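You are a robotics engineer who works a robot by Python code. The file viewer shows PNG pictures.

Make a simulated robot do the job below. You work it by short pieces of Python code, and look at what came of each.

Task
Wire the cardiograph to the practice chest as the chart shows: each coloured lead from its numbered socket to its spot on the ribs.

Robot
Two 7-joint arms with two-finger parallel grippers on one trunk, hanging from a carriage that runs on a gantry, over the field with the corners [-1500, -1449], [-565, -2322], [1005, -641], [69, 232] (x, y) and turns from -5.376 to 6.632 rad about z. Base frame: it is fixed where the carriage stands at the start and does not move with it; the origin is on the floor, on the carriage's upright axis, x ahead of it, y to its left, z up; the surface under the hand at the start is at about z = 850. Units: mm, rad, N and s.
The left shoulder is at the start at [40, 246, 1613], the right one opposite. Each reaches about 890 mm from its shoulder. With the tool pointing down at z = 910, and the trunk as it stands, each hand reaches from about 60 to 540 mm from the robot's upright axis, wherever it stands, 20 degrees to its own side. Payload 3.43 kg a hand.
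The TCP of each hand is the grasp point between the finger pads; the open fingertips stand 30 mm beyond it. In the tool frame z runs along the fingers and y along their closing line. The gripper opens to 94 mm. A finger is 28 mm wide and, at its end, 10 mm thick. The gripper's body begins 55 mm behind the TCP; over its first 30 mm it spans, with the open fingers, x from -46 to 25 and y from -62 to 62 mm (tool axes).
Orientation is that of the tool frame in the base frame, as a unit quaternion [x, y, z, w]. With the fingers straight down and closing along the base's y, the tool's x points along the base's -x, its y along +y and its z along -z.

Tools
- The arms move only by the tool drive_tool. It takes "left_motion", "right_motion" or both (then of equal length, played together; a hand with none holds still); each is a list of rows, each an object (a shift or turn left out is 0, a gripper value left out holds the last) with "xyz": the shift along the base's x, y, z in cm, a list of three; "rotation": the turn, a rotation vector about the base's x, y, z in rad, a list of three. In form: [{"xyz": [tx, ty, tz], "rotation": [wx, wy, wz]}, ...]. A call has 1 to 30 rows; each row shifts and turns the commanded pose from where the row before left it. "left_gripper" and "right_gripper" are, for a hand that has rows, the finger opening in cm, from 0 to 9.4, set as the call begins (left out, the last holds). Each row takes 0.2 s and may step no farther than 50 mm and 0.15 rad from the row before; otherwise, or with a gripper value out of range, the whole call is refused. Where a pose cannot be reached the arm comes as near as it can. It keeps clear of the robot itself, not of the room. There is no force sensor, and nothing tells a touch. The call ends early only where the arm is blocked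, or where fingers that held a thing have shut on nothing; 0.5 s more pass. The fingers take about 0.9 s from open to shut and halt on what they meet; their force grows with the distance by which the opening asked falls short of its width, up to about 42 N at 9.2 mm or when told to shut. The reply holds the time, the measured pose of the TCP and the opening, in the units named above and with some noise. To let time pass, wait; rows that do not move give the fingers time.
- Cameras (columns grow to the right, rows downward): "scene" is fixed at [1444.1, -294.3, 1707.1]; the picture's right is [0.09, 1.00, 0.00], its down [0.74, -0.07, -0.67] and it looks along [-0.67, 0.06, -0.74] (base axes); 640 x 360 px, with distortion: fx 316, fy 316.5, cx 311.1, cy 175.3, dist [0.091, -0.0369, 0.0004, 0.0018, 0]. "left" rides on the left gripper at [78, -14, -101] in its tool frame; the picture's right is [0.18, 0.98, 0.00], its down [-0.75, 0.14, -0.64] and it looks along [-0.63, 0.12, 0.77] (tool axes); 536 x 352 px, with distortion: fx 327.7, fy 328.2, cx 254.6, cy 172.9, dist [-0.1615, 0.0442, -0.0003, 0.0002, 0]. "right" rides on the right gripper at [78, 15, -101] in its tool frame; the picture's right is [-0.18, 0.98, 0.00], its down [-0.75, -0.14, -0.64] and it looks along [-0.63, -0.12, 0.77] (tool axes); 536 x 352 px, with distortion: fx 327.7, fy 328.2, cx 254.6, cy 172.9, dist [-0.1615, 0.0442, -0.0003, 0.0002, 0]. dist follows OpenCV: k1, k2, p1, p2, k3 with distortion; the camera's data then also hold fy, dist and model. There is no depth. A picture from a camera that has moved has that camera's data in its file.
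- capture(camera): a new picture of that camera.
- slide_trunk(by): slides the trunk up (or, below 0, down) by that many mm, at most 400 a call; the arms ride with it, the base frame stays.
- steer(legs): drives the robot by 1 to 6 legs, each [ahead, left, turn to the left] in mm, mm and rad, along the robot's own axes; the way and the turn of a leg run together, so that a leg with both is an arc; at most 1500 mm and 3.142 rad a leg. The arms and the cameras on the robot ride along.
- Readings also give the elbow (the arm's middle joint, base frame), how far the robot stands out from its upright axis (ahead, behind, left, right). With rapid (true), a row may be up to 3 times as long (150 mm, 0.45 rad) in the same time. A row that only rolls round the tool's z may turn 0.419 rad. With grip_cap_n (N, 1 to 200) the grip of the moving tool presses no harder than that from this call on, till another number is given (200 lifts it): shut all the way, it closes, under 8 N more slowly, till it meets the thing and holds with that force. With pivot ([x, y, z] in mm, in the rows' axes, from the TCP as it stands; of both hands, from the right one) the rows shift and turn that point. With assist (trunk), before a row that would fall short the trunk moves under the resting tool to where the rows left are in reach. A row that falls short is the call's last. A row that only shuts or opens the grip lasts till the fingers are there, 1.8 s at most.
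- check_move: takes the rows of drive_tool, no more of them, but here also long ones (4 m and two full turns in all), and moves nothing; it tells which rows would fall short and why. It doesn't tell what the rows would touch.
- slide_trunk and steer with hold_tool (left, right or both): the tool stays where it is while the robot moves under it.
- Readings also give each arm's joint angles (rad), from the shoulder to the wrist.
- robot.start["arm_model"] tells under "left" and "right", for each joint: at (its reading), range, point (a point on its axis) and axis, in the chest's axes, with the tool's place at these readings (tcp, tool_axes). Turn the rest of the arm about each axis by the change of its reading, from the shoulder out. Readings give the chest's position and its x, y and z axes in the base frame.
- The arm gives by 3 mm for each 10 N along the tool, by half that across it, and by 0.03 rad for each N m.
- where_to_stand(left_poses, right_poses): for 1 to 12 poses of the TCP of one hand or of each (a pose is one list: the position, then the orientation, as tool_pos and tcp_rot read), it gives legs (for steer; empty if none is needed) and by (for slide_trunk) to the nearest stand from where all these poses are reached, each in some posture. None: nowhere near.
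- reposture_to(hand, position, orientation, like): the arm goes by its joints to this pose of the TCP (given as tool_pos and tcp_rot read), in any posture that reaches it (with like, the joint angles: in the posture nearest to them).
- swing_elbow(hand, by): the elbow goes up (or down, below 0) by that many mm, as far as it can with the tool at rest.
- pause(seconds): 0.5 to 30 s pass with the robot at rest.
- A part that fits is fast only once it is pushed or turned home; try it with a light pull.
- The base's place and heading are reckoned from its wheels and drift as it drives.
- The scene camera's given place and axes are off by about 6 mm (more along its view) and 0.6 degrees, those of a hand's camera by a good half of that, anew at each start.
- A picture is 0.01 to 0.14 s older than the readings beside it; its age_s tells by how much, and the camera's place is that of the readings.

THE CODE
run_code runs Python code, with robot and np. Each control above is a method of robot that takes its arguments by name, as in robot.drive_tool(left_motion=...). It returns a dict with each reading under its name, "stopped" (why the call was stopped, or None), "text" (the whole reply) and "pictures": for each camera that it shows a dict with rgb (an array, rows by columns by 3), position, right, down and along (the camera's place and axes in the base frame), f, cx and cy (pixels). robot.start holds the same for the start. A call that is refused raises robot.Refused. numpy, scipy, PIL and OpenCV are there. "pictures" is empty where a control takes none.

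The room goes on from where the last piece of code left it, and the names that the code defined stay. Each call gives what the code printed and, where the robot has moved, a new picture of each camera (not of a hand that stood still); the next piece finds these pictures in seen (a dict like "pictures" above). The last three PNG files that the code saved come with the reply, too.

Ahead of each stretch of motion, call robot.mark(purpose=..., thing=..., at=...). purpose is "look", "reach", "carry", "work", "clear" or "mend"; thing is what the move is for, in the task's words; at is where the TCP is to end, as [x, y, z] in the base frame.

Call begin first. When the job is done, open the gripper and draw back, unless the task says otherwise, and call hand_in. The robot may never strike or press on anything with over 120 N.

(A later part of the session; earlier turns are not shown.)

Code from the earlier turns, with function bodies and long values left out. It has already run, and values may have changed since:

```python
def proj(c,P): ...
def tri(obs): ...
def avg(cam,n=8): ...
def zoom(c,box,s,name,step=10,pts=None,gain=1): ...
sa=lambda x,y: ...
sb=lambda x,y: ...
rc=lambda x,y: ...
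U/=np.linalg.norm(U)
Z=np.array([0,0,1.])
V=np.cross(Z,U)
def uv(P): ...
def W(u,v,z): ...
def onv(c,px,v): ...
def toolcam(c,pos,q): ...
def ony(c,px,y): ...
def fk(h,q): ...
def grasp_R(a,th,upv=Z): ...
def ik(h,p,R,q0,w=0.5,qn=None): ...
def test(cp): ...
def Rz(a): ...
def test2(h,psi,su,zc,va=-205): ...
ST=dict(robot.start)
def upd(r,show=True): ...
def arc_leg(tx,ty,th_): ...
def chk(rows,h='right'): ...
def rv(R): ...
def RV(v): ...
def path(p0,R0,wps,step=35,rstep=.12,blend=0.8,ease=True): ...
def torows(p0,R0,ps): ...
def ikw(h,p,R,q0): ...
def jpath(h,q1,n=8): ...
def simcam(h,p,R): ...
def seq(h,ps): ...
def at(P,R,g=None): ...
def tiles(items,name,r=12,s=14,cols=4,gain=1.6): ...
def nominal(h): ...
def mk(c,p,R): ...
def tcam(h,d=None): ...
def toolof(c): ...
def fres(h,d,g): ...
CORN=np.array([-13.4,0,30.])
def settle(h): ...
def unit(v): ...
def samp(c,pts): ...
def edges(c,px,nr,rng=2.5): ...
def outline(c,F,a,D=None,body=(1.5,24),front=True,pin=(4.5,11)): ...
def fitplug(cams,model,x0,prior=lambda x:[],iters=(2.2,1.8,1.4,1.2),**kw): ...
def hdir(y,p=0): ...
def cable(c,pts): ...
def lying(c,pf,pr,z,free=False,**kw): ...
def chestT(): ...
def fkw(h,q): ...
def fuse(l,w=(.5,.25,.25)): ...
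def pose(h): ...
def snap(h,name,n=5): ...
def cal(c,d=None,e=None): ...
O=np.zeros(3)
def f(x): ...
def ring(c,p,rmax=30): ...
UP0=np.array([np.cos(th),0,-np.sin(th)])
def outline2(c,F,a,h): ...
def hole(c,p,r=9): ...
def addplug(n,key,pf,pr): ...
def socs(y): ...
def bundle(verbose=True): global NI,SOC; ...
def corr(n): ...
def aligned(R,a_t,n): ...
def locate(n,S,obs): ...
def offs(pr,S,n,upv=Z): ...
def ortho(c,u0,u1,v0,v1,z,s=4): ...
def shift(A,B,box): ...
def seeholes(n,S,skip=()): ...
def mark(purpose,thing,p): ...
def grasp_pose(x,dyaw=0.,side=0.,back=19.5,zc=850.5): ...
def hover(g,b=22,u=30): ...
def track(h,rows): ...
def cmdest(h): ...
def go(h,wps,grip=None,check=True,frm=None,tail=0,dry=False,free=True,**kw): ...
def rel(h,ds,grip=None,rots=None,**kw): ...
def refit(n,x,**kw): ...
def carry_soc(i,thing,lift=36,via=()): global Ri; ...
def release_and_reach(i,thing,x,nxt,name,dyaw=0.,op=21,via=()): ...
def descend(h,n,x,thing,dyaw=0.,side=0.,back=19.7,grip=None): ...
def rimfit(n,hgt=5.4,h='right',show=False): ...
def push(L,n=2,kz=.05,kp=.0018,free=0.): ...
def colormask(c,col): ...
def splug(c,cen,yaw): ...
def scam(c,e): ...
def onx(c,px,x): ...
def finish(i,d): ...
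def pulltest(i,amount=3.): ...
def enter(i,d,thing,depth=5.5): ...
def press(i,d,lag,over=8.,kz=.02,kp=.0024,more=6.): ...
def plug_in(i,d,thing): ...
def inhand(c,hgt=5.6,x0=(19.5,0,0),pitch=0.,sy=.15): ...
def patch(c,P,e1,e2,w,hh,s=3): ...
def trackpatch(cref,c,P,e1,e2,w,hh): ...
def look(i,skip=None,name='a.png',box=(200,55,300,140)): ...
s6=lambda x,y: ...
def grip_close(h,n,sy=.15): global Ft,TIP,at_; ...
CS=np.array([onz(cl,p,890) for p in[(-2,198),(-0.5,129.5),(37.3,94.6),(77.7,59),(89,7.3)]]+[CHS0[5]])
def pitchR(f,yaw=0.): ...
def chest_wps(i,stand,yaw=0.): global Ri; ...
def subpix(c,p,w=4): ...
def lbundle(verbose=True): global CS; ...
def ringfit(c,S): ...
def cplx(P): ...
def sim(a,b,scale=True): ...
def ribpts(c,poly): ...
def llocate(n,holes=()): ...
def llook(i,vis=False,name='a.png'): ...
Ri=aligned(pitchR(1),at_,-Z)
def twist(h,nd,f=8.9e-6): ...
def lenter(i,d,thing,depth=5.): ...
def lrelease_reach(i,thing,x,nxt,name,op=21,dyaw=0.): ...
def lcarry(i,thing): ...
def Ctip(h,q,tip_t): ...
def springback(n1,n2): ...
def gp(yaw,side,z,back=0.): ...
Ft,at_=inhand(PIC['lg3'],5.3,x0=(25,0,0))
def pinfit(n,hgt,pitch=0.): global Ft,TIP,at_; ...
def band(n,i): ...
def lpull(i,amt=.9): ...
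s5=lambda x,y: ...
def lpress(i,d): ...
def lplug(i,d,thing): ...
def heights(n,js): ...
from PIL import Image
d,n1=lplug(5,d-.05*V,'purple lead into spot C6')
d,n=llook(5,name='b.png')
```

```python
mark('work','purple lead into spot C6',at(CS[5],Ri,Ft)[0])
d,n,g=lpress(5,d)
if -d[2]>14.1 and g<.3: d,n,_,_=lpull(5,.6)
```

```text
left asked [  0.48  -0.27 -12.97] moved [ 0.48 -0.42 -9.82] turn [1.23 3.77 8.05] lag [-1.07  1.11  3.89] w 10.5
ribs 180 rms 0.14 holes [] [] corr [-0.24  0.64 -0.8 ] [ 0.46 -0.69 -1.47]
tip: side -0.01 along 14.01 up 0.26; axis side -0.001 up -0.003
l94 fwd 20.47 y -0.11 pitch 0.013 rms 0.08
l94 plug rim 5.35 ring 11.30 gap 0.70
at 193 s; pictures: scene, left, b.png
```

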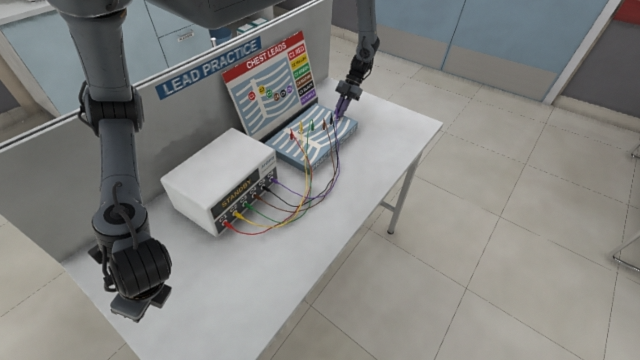

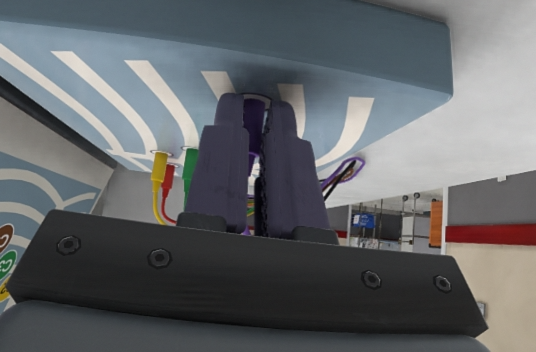

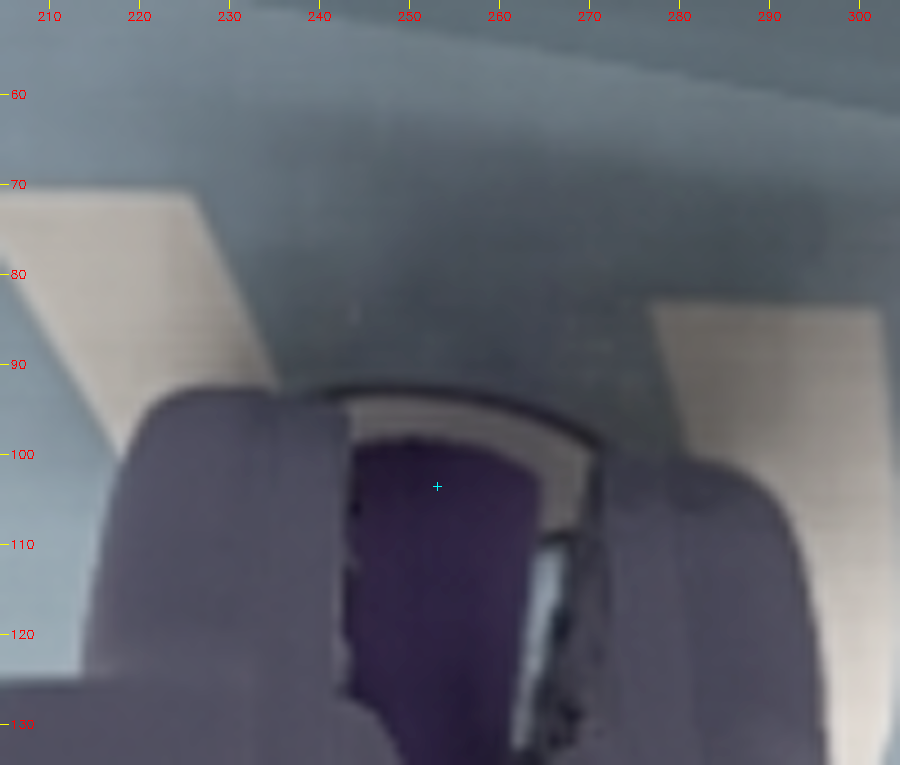

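```python
rel('left',[-1.*Z-.1*U,-.7*Z-.1*U])
d,n=llook(5,name='b.png');rimfit(n,(Ft-CORN)@UP0,'left');g=band(n,5)
if -d[2]>14.2 and g<.3: d,n,_,_=lpull(5,.6)
```

```text
left asked [-0.2 -0.  -1.7] moved [ 0.41  0.   -0.79] turn [0.11 2.12 0.11] lag [-0.46  1.11  4.8 ] w 10.5
ribs 179 rms 0.15 holes [] [] corr [-0.37  0.64 -0.57] [ 0.46 -0.   -1.63]
tip: side -0.02 along 14.50 up 0.40; axis side -0.001 up -0.005
l95 fwd 20.47 y -0.15 pitch 0.008 rms 0.07
l95 plug rim 6.70 ring 11.45 gap 0.20
left asked [-0.75  1.57  5.13] moved [-0.34  0.7   0.45] turn [-3.48 -9.57  0.83] lag [-0.06  0.24  0.12] w 10.5
ribs 179 rms 0.15 holes [] [] corr [-0.32  0.18 -0.8 ] [-1.72  0.83 -1.57]
tip: side 0.04 along 14.49 up 0.53; axis side 0.005 up 0.003
l96 plug rim 6.65 ring 11.50 gap 0.25
at 194 s; pictures: scene, b.png, a.png
```

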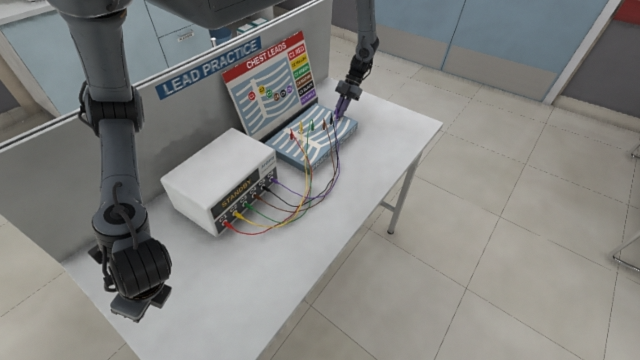

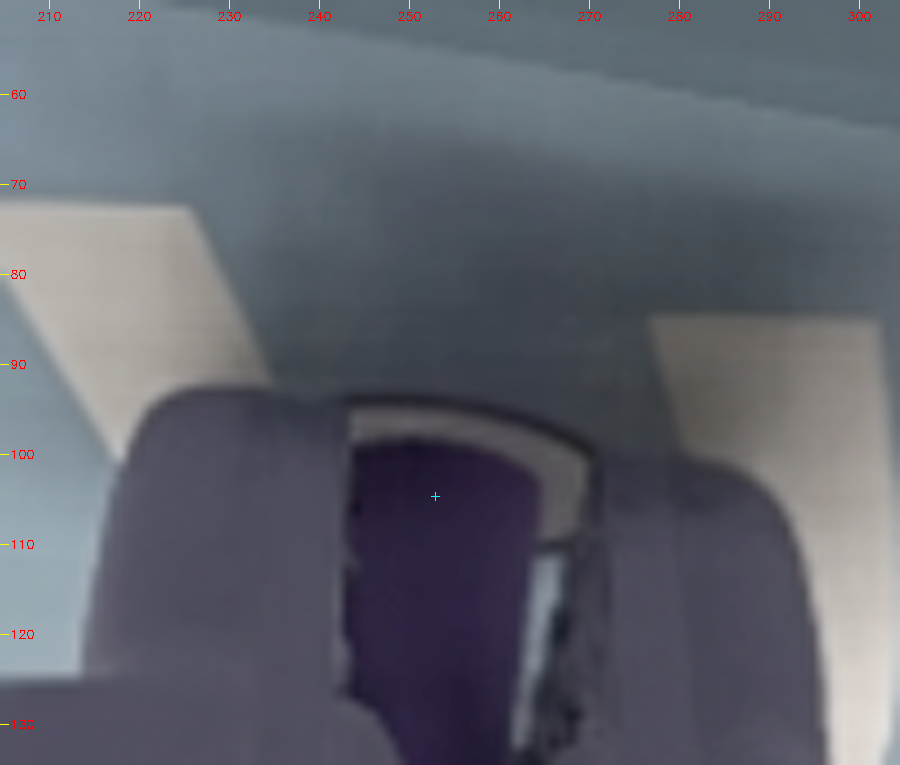

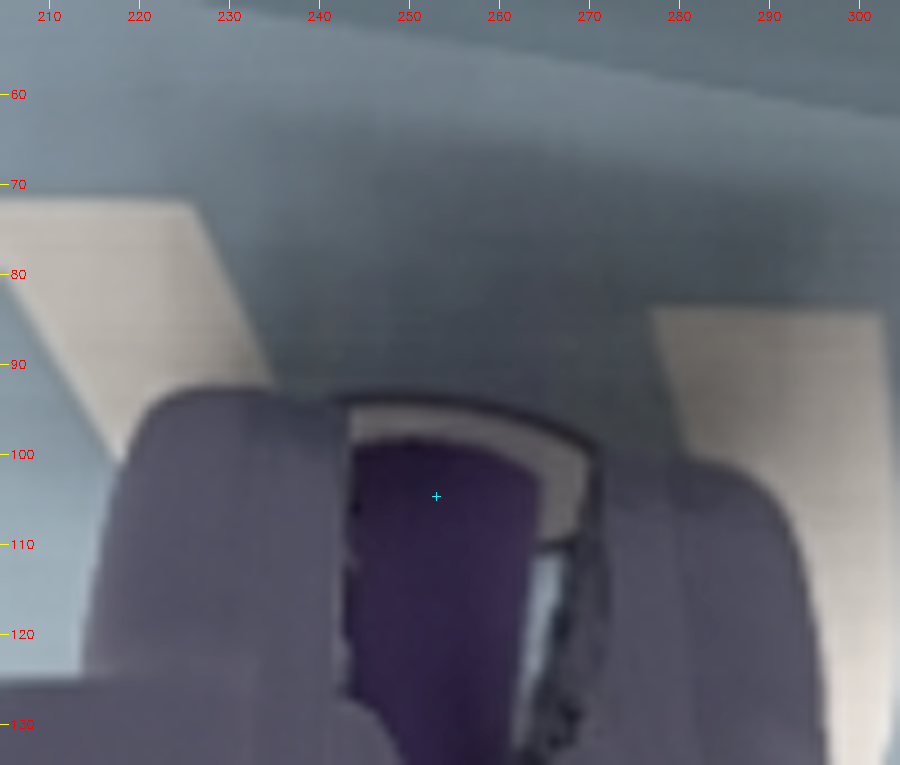

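```python
for nn,i in [('l82',3),('l83',3),('l84',3),('l85',3),('l88',4),('l89',4),('l90',4),('l95',5),('l96',5)]:
    try: band(nn,i)
    except Exception as e: print(nn,e)
for k in range(3):
    d,n=llook(5,name=None);band(n,5)
```

```text
l82 plug rim 2.55 ring 11.05 gap 2.02
l83 plug rim 6.90 ring 11.65 gap 0.19
l84 plug rim 6.80 ring 11.40 gap 0.14
l85 plug rim 6.80 ring 11.30 gap 0.10
l88 plug rim 7.20 ring 11.60 gap 0.06
l89 plug rim 7.05 ring 11.55 gap 0.10
l90 plug rim 7.25 ring 11.65 gap 0.06
l95 plug rim 6.70 ring 11.45 gap 0.20
l96 plug rim 6.65 ring 11.50 gap 0.25
ribs 179 rms 0.16 holes [] [] corr [-0.32  0.18 -0.79] [-1.73  0.85 -1.58]
tip: side 0.04 along 14.49 up 0.53; axis side 0.005 up 0.003
l97 plug rim 6.60 ring 11.50 gap 0.27
ribs 179 rms 0.16 holes [] [] corr [-0.32  0.18 -0.79] [-1.74  0.83 -1.59]
tip: side 0.04 along 14.48 up 0.53; axis side 0.005 up 0.003
l98 plug rim 6.60 ring 11.45 gap 0.25
ribs 179 rms 0.15 holes [] [] corr [-0.33  0.18 -0.79] [-1.74  0.85 -1.57]
tip: side 0.04 along 14.49 up 0.52; axis side 0.005 up 0.003
l99 plug rim 6.70 ring 11.45 gap 0.21
at 194 s; pictures: none, as the robot has not moved
```

```python
p,R=pose('left')
wps=[(p+22*U+16*Z,R,16),(W(-220,-290,1020),pitchR(.95))]
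assert go('left',wps,dry=True)
mark('clear','purple lead in spot C6',wps[-1][0])
rel('left',[O],grip=21);d,n=llook(5,name='b.png');g=band(n,5)
assert g<.4
go('left',wps,grip=55)
print(ST['right_width'],ST['left_width'])
c=snap('left','lend');zoom(c,(0,0,536,352),2,'a.png',20)
zoom(avg('scene',6),(190,60,420,270),5,'c.png',20)
```

```text
7 every row is in reach
left asked [0. 0. 0.] moved [-1.15  1.4   0.49] turn [1.94 8.18 0.74] lag [-1.21  1.64  0.6 ] w 21.4
ribs 141 rms 0.16 holes [] [] corr [-0.12 -0.6  -0.65] [-0.71 -0.33 -0.82]
tip: side -0.69 along 13.68 up -0.76; axis side 0.002 up -0.004
l100 plug rim 6.80 ring 11.55 gap 0.21
left 7 rows; uvz [-222.52 -288.45 1021.28] err [-2.52  1.55  1.28] rot err [-1.64  2.9   3.3 ] w 55.8 q [-0.374, 1.337, -0.894, 1.136, -0.447, 0.808, -0.264] elbow [-223. -237. 1510.] t 196.9
29.5 55.8
at 197 s; pictures: scene, left, b.png, a.png, c.png
```

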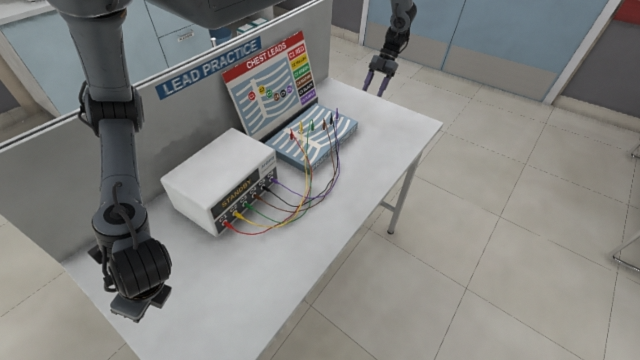

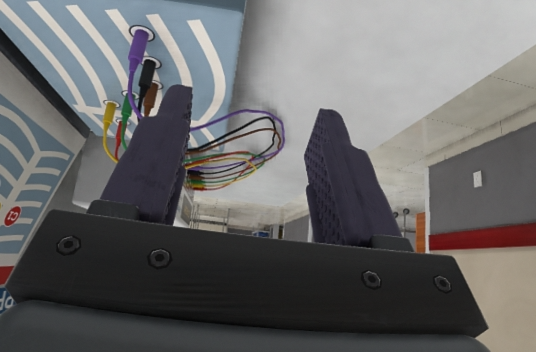

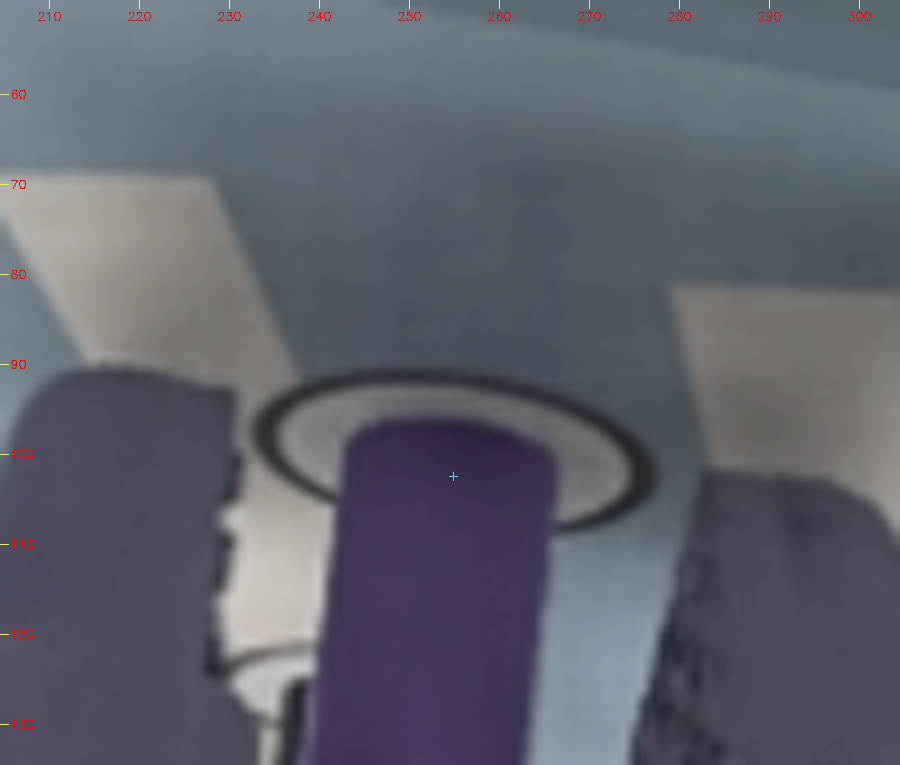

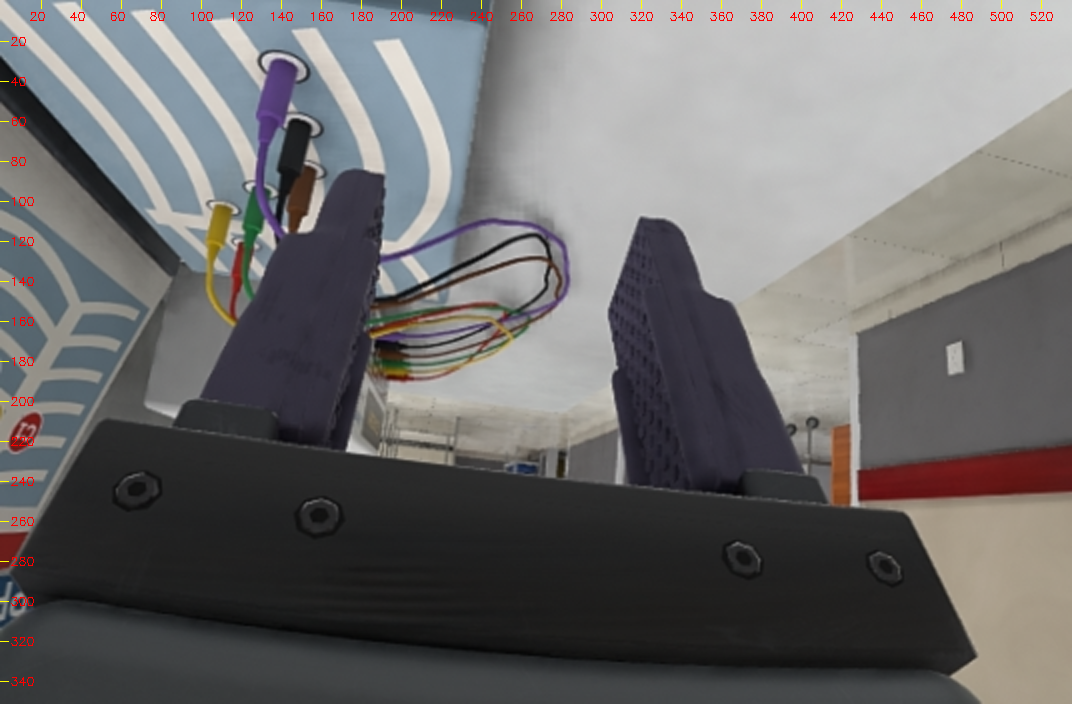

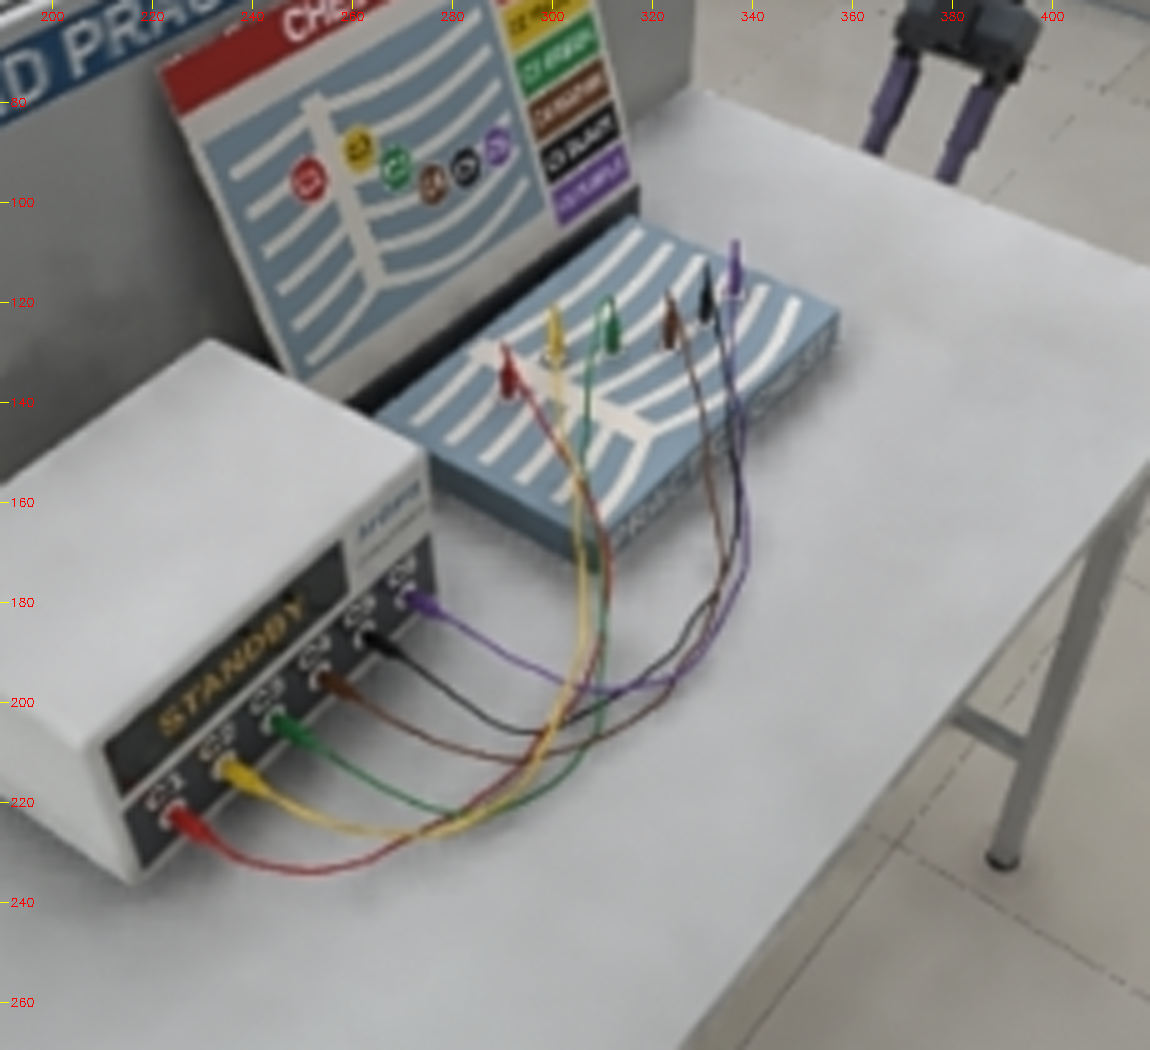

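```python
try:
    llocate('lend',[])
    pts=heights('lend',[1,2,3,4,5])
except Exception as e:
    print(e);pts=None
zoom(avg('left',6),(90,15,210,200),6,'a.png',20,pts=pts)
s0=robot.start['pictures']['scene']['rgb'];s1=np.clip(avg('scene',8)['rgb'],0,255).astype(np.uint8)
box=(150,20,450,250)
im=Image.new('RGB',(1800,690))
for k,s in enumerate((s0,s1)): im.paste(Image.fromarray(np.asarray(s,np.uint8)).crop(box).resize((900,690),Image.LANCZOS),(900*k,0))
im.save('b.png')
zoom(avg('right',6),(0,0,536,352),2,'c.png',20)
```

```text
ribs 180 rms 0.11 holes [] [] corr [ 0.03  0.45 -0.86] [-0.87 -0.32 -1.  ]
lend 2 [24.42 27.72]
lend 3 [26.26 26.92]
lend 4 [25.93 26.25]
lend 5 [25.62 26.35]
lend 6 [27.81 26.82]
at 197 s; pictures: a.png, b.png, c.png
```

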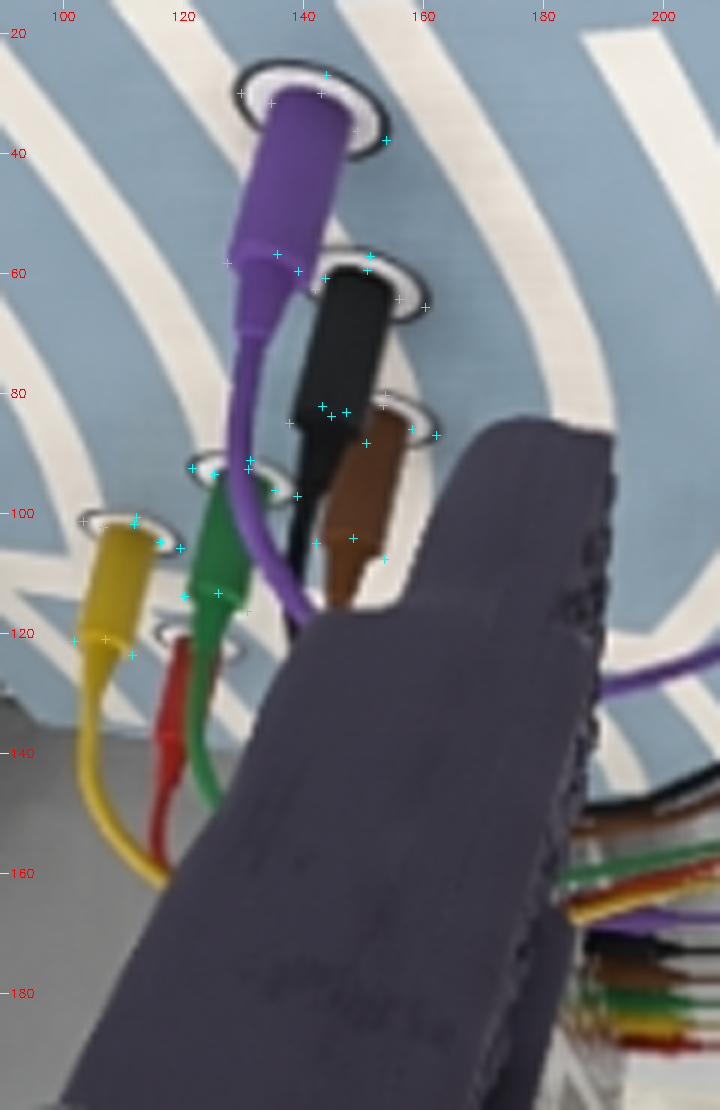

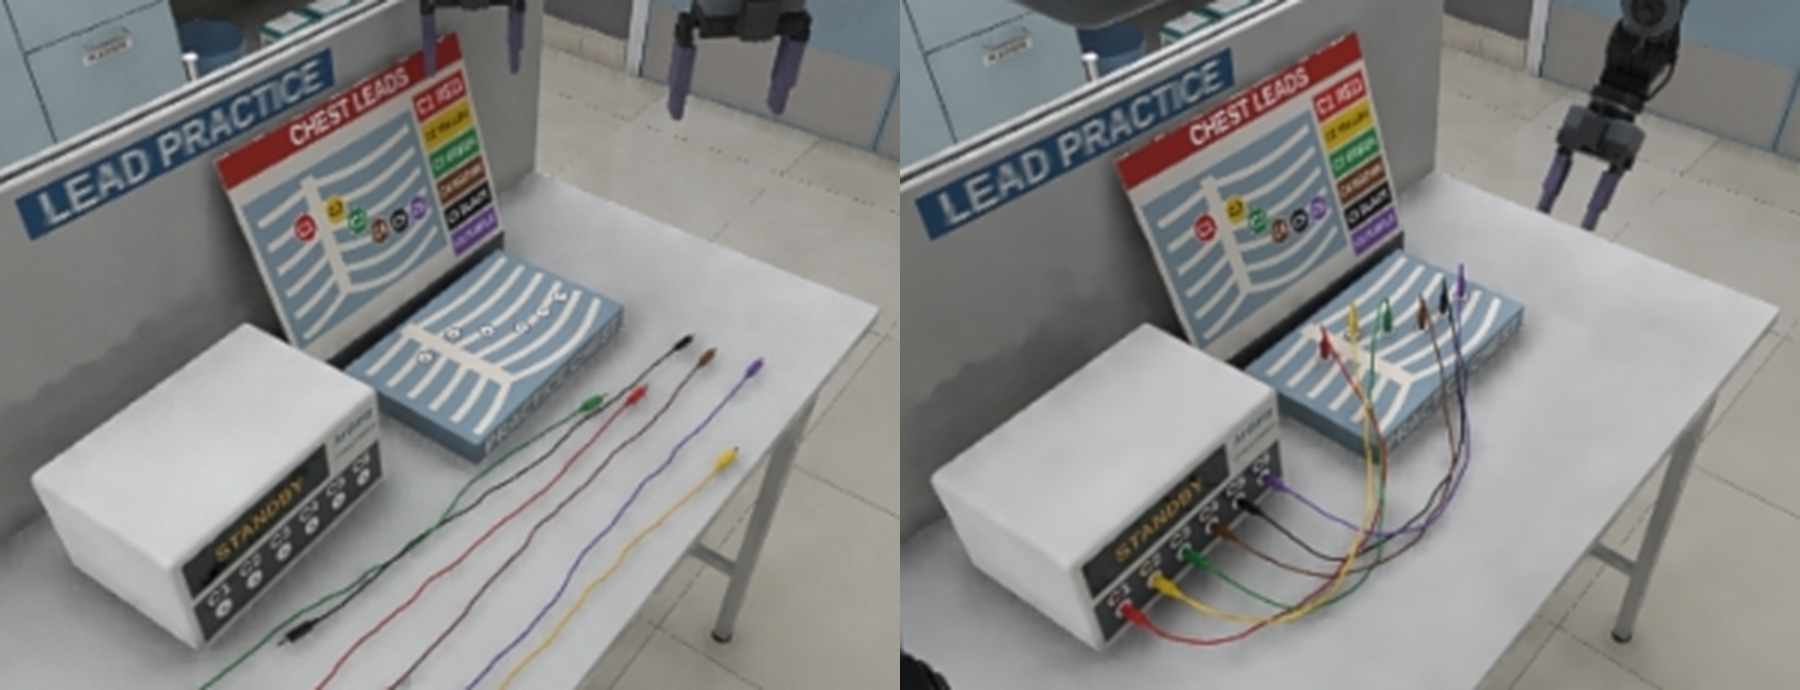

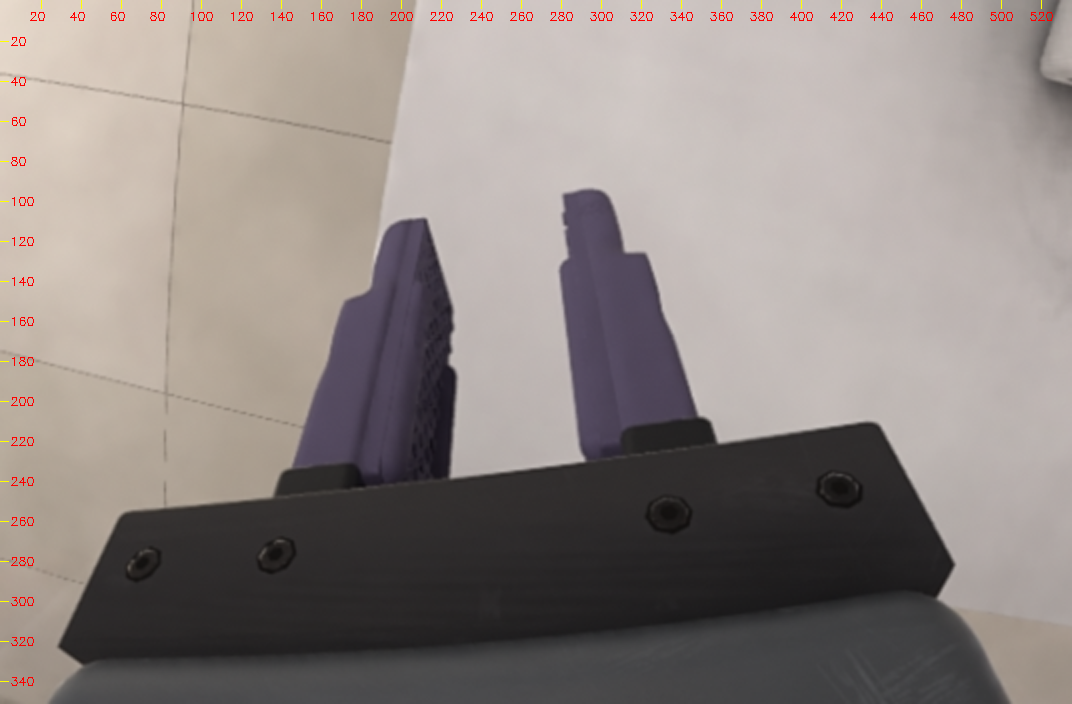

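Request:
hand_in()

```text
Handed in.
```

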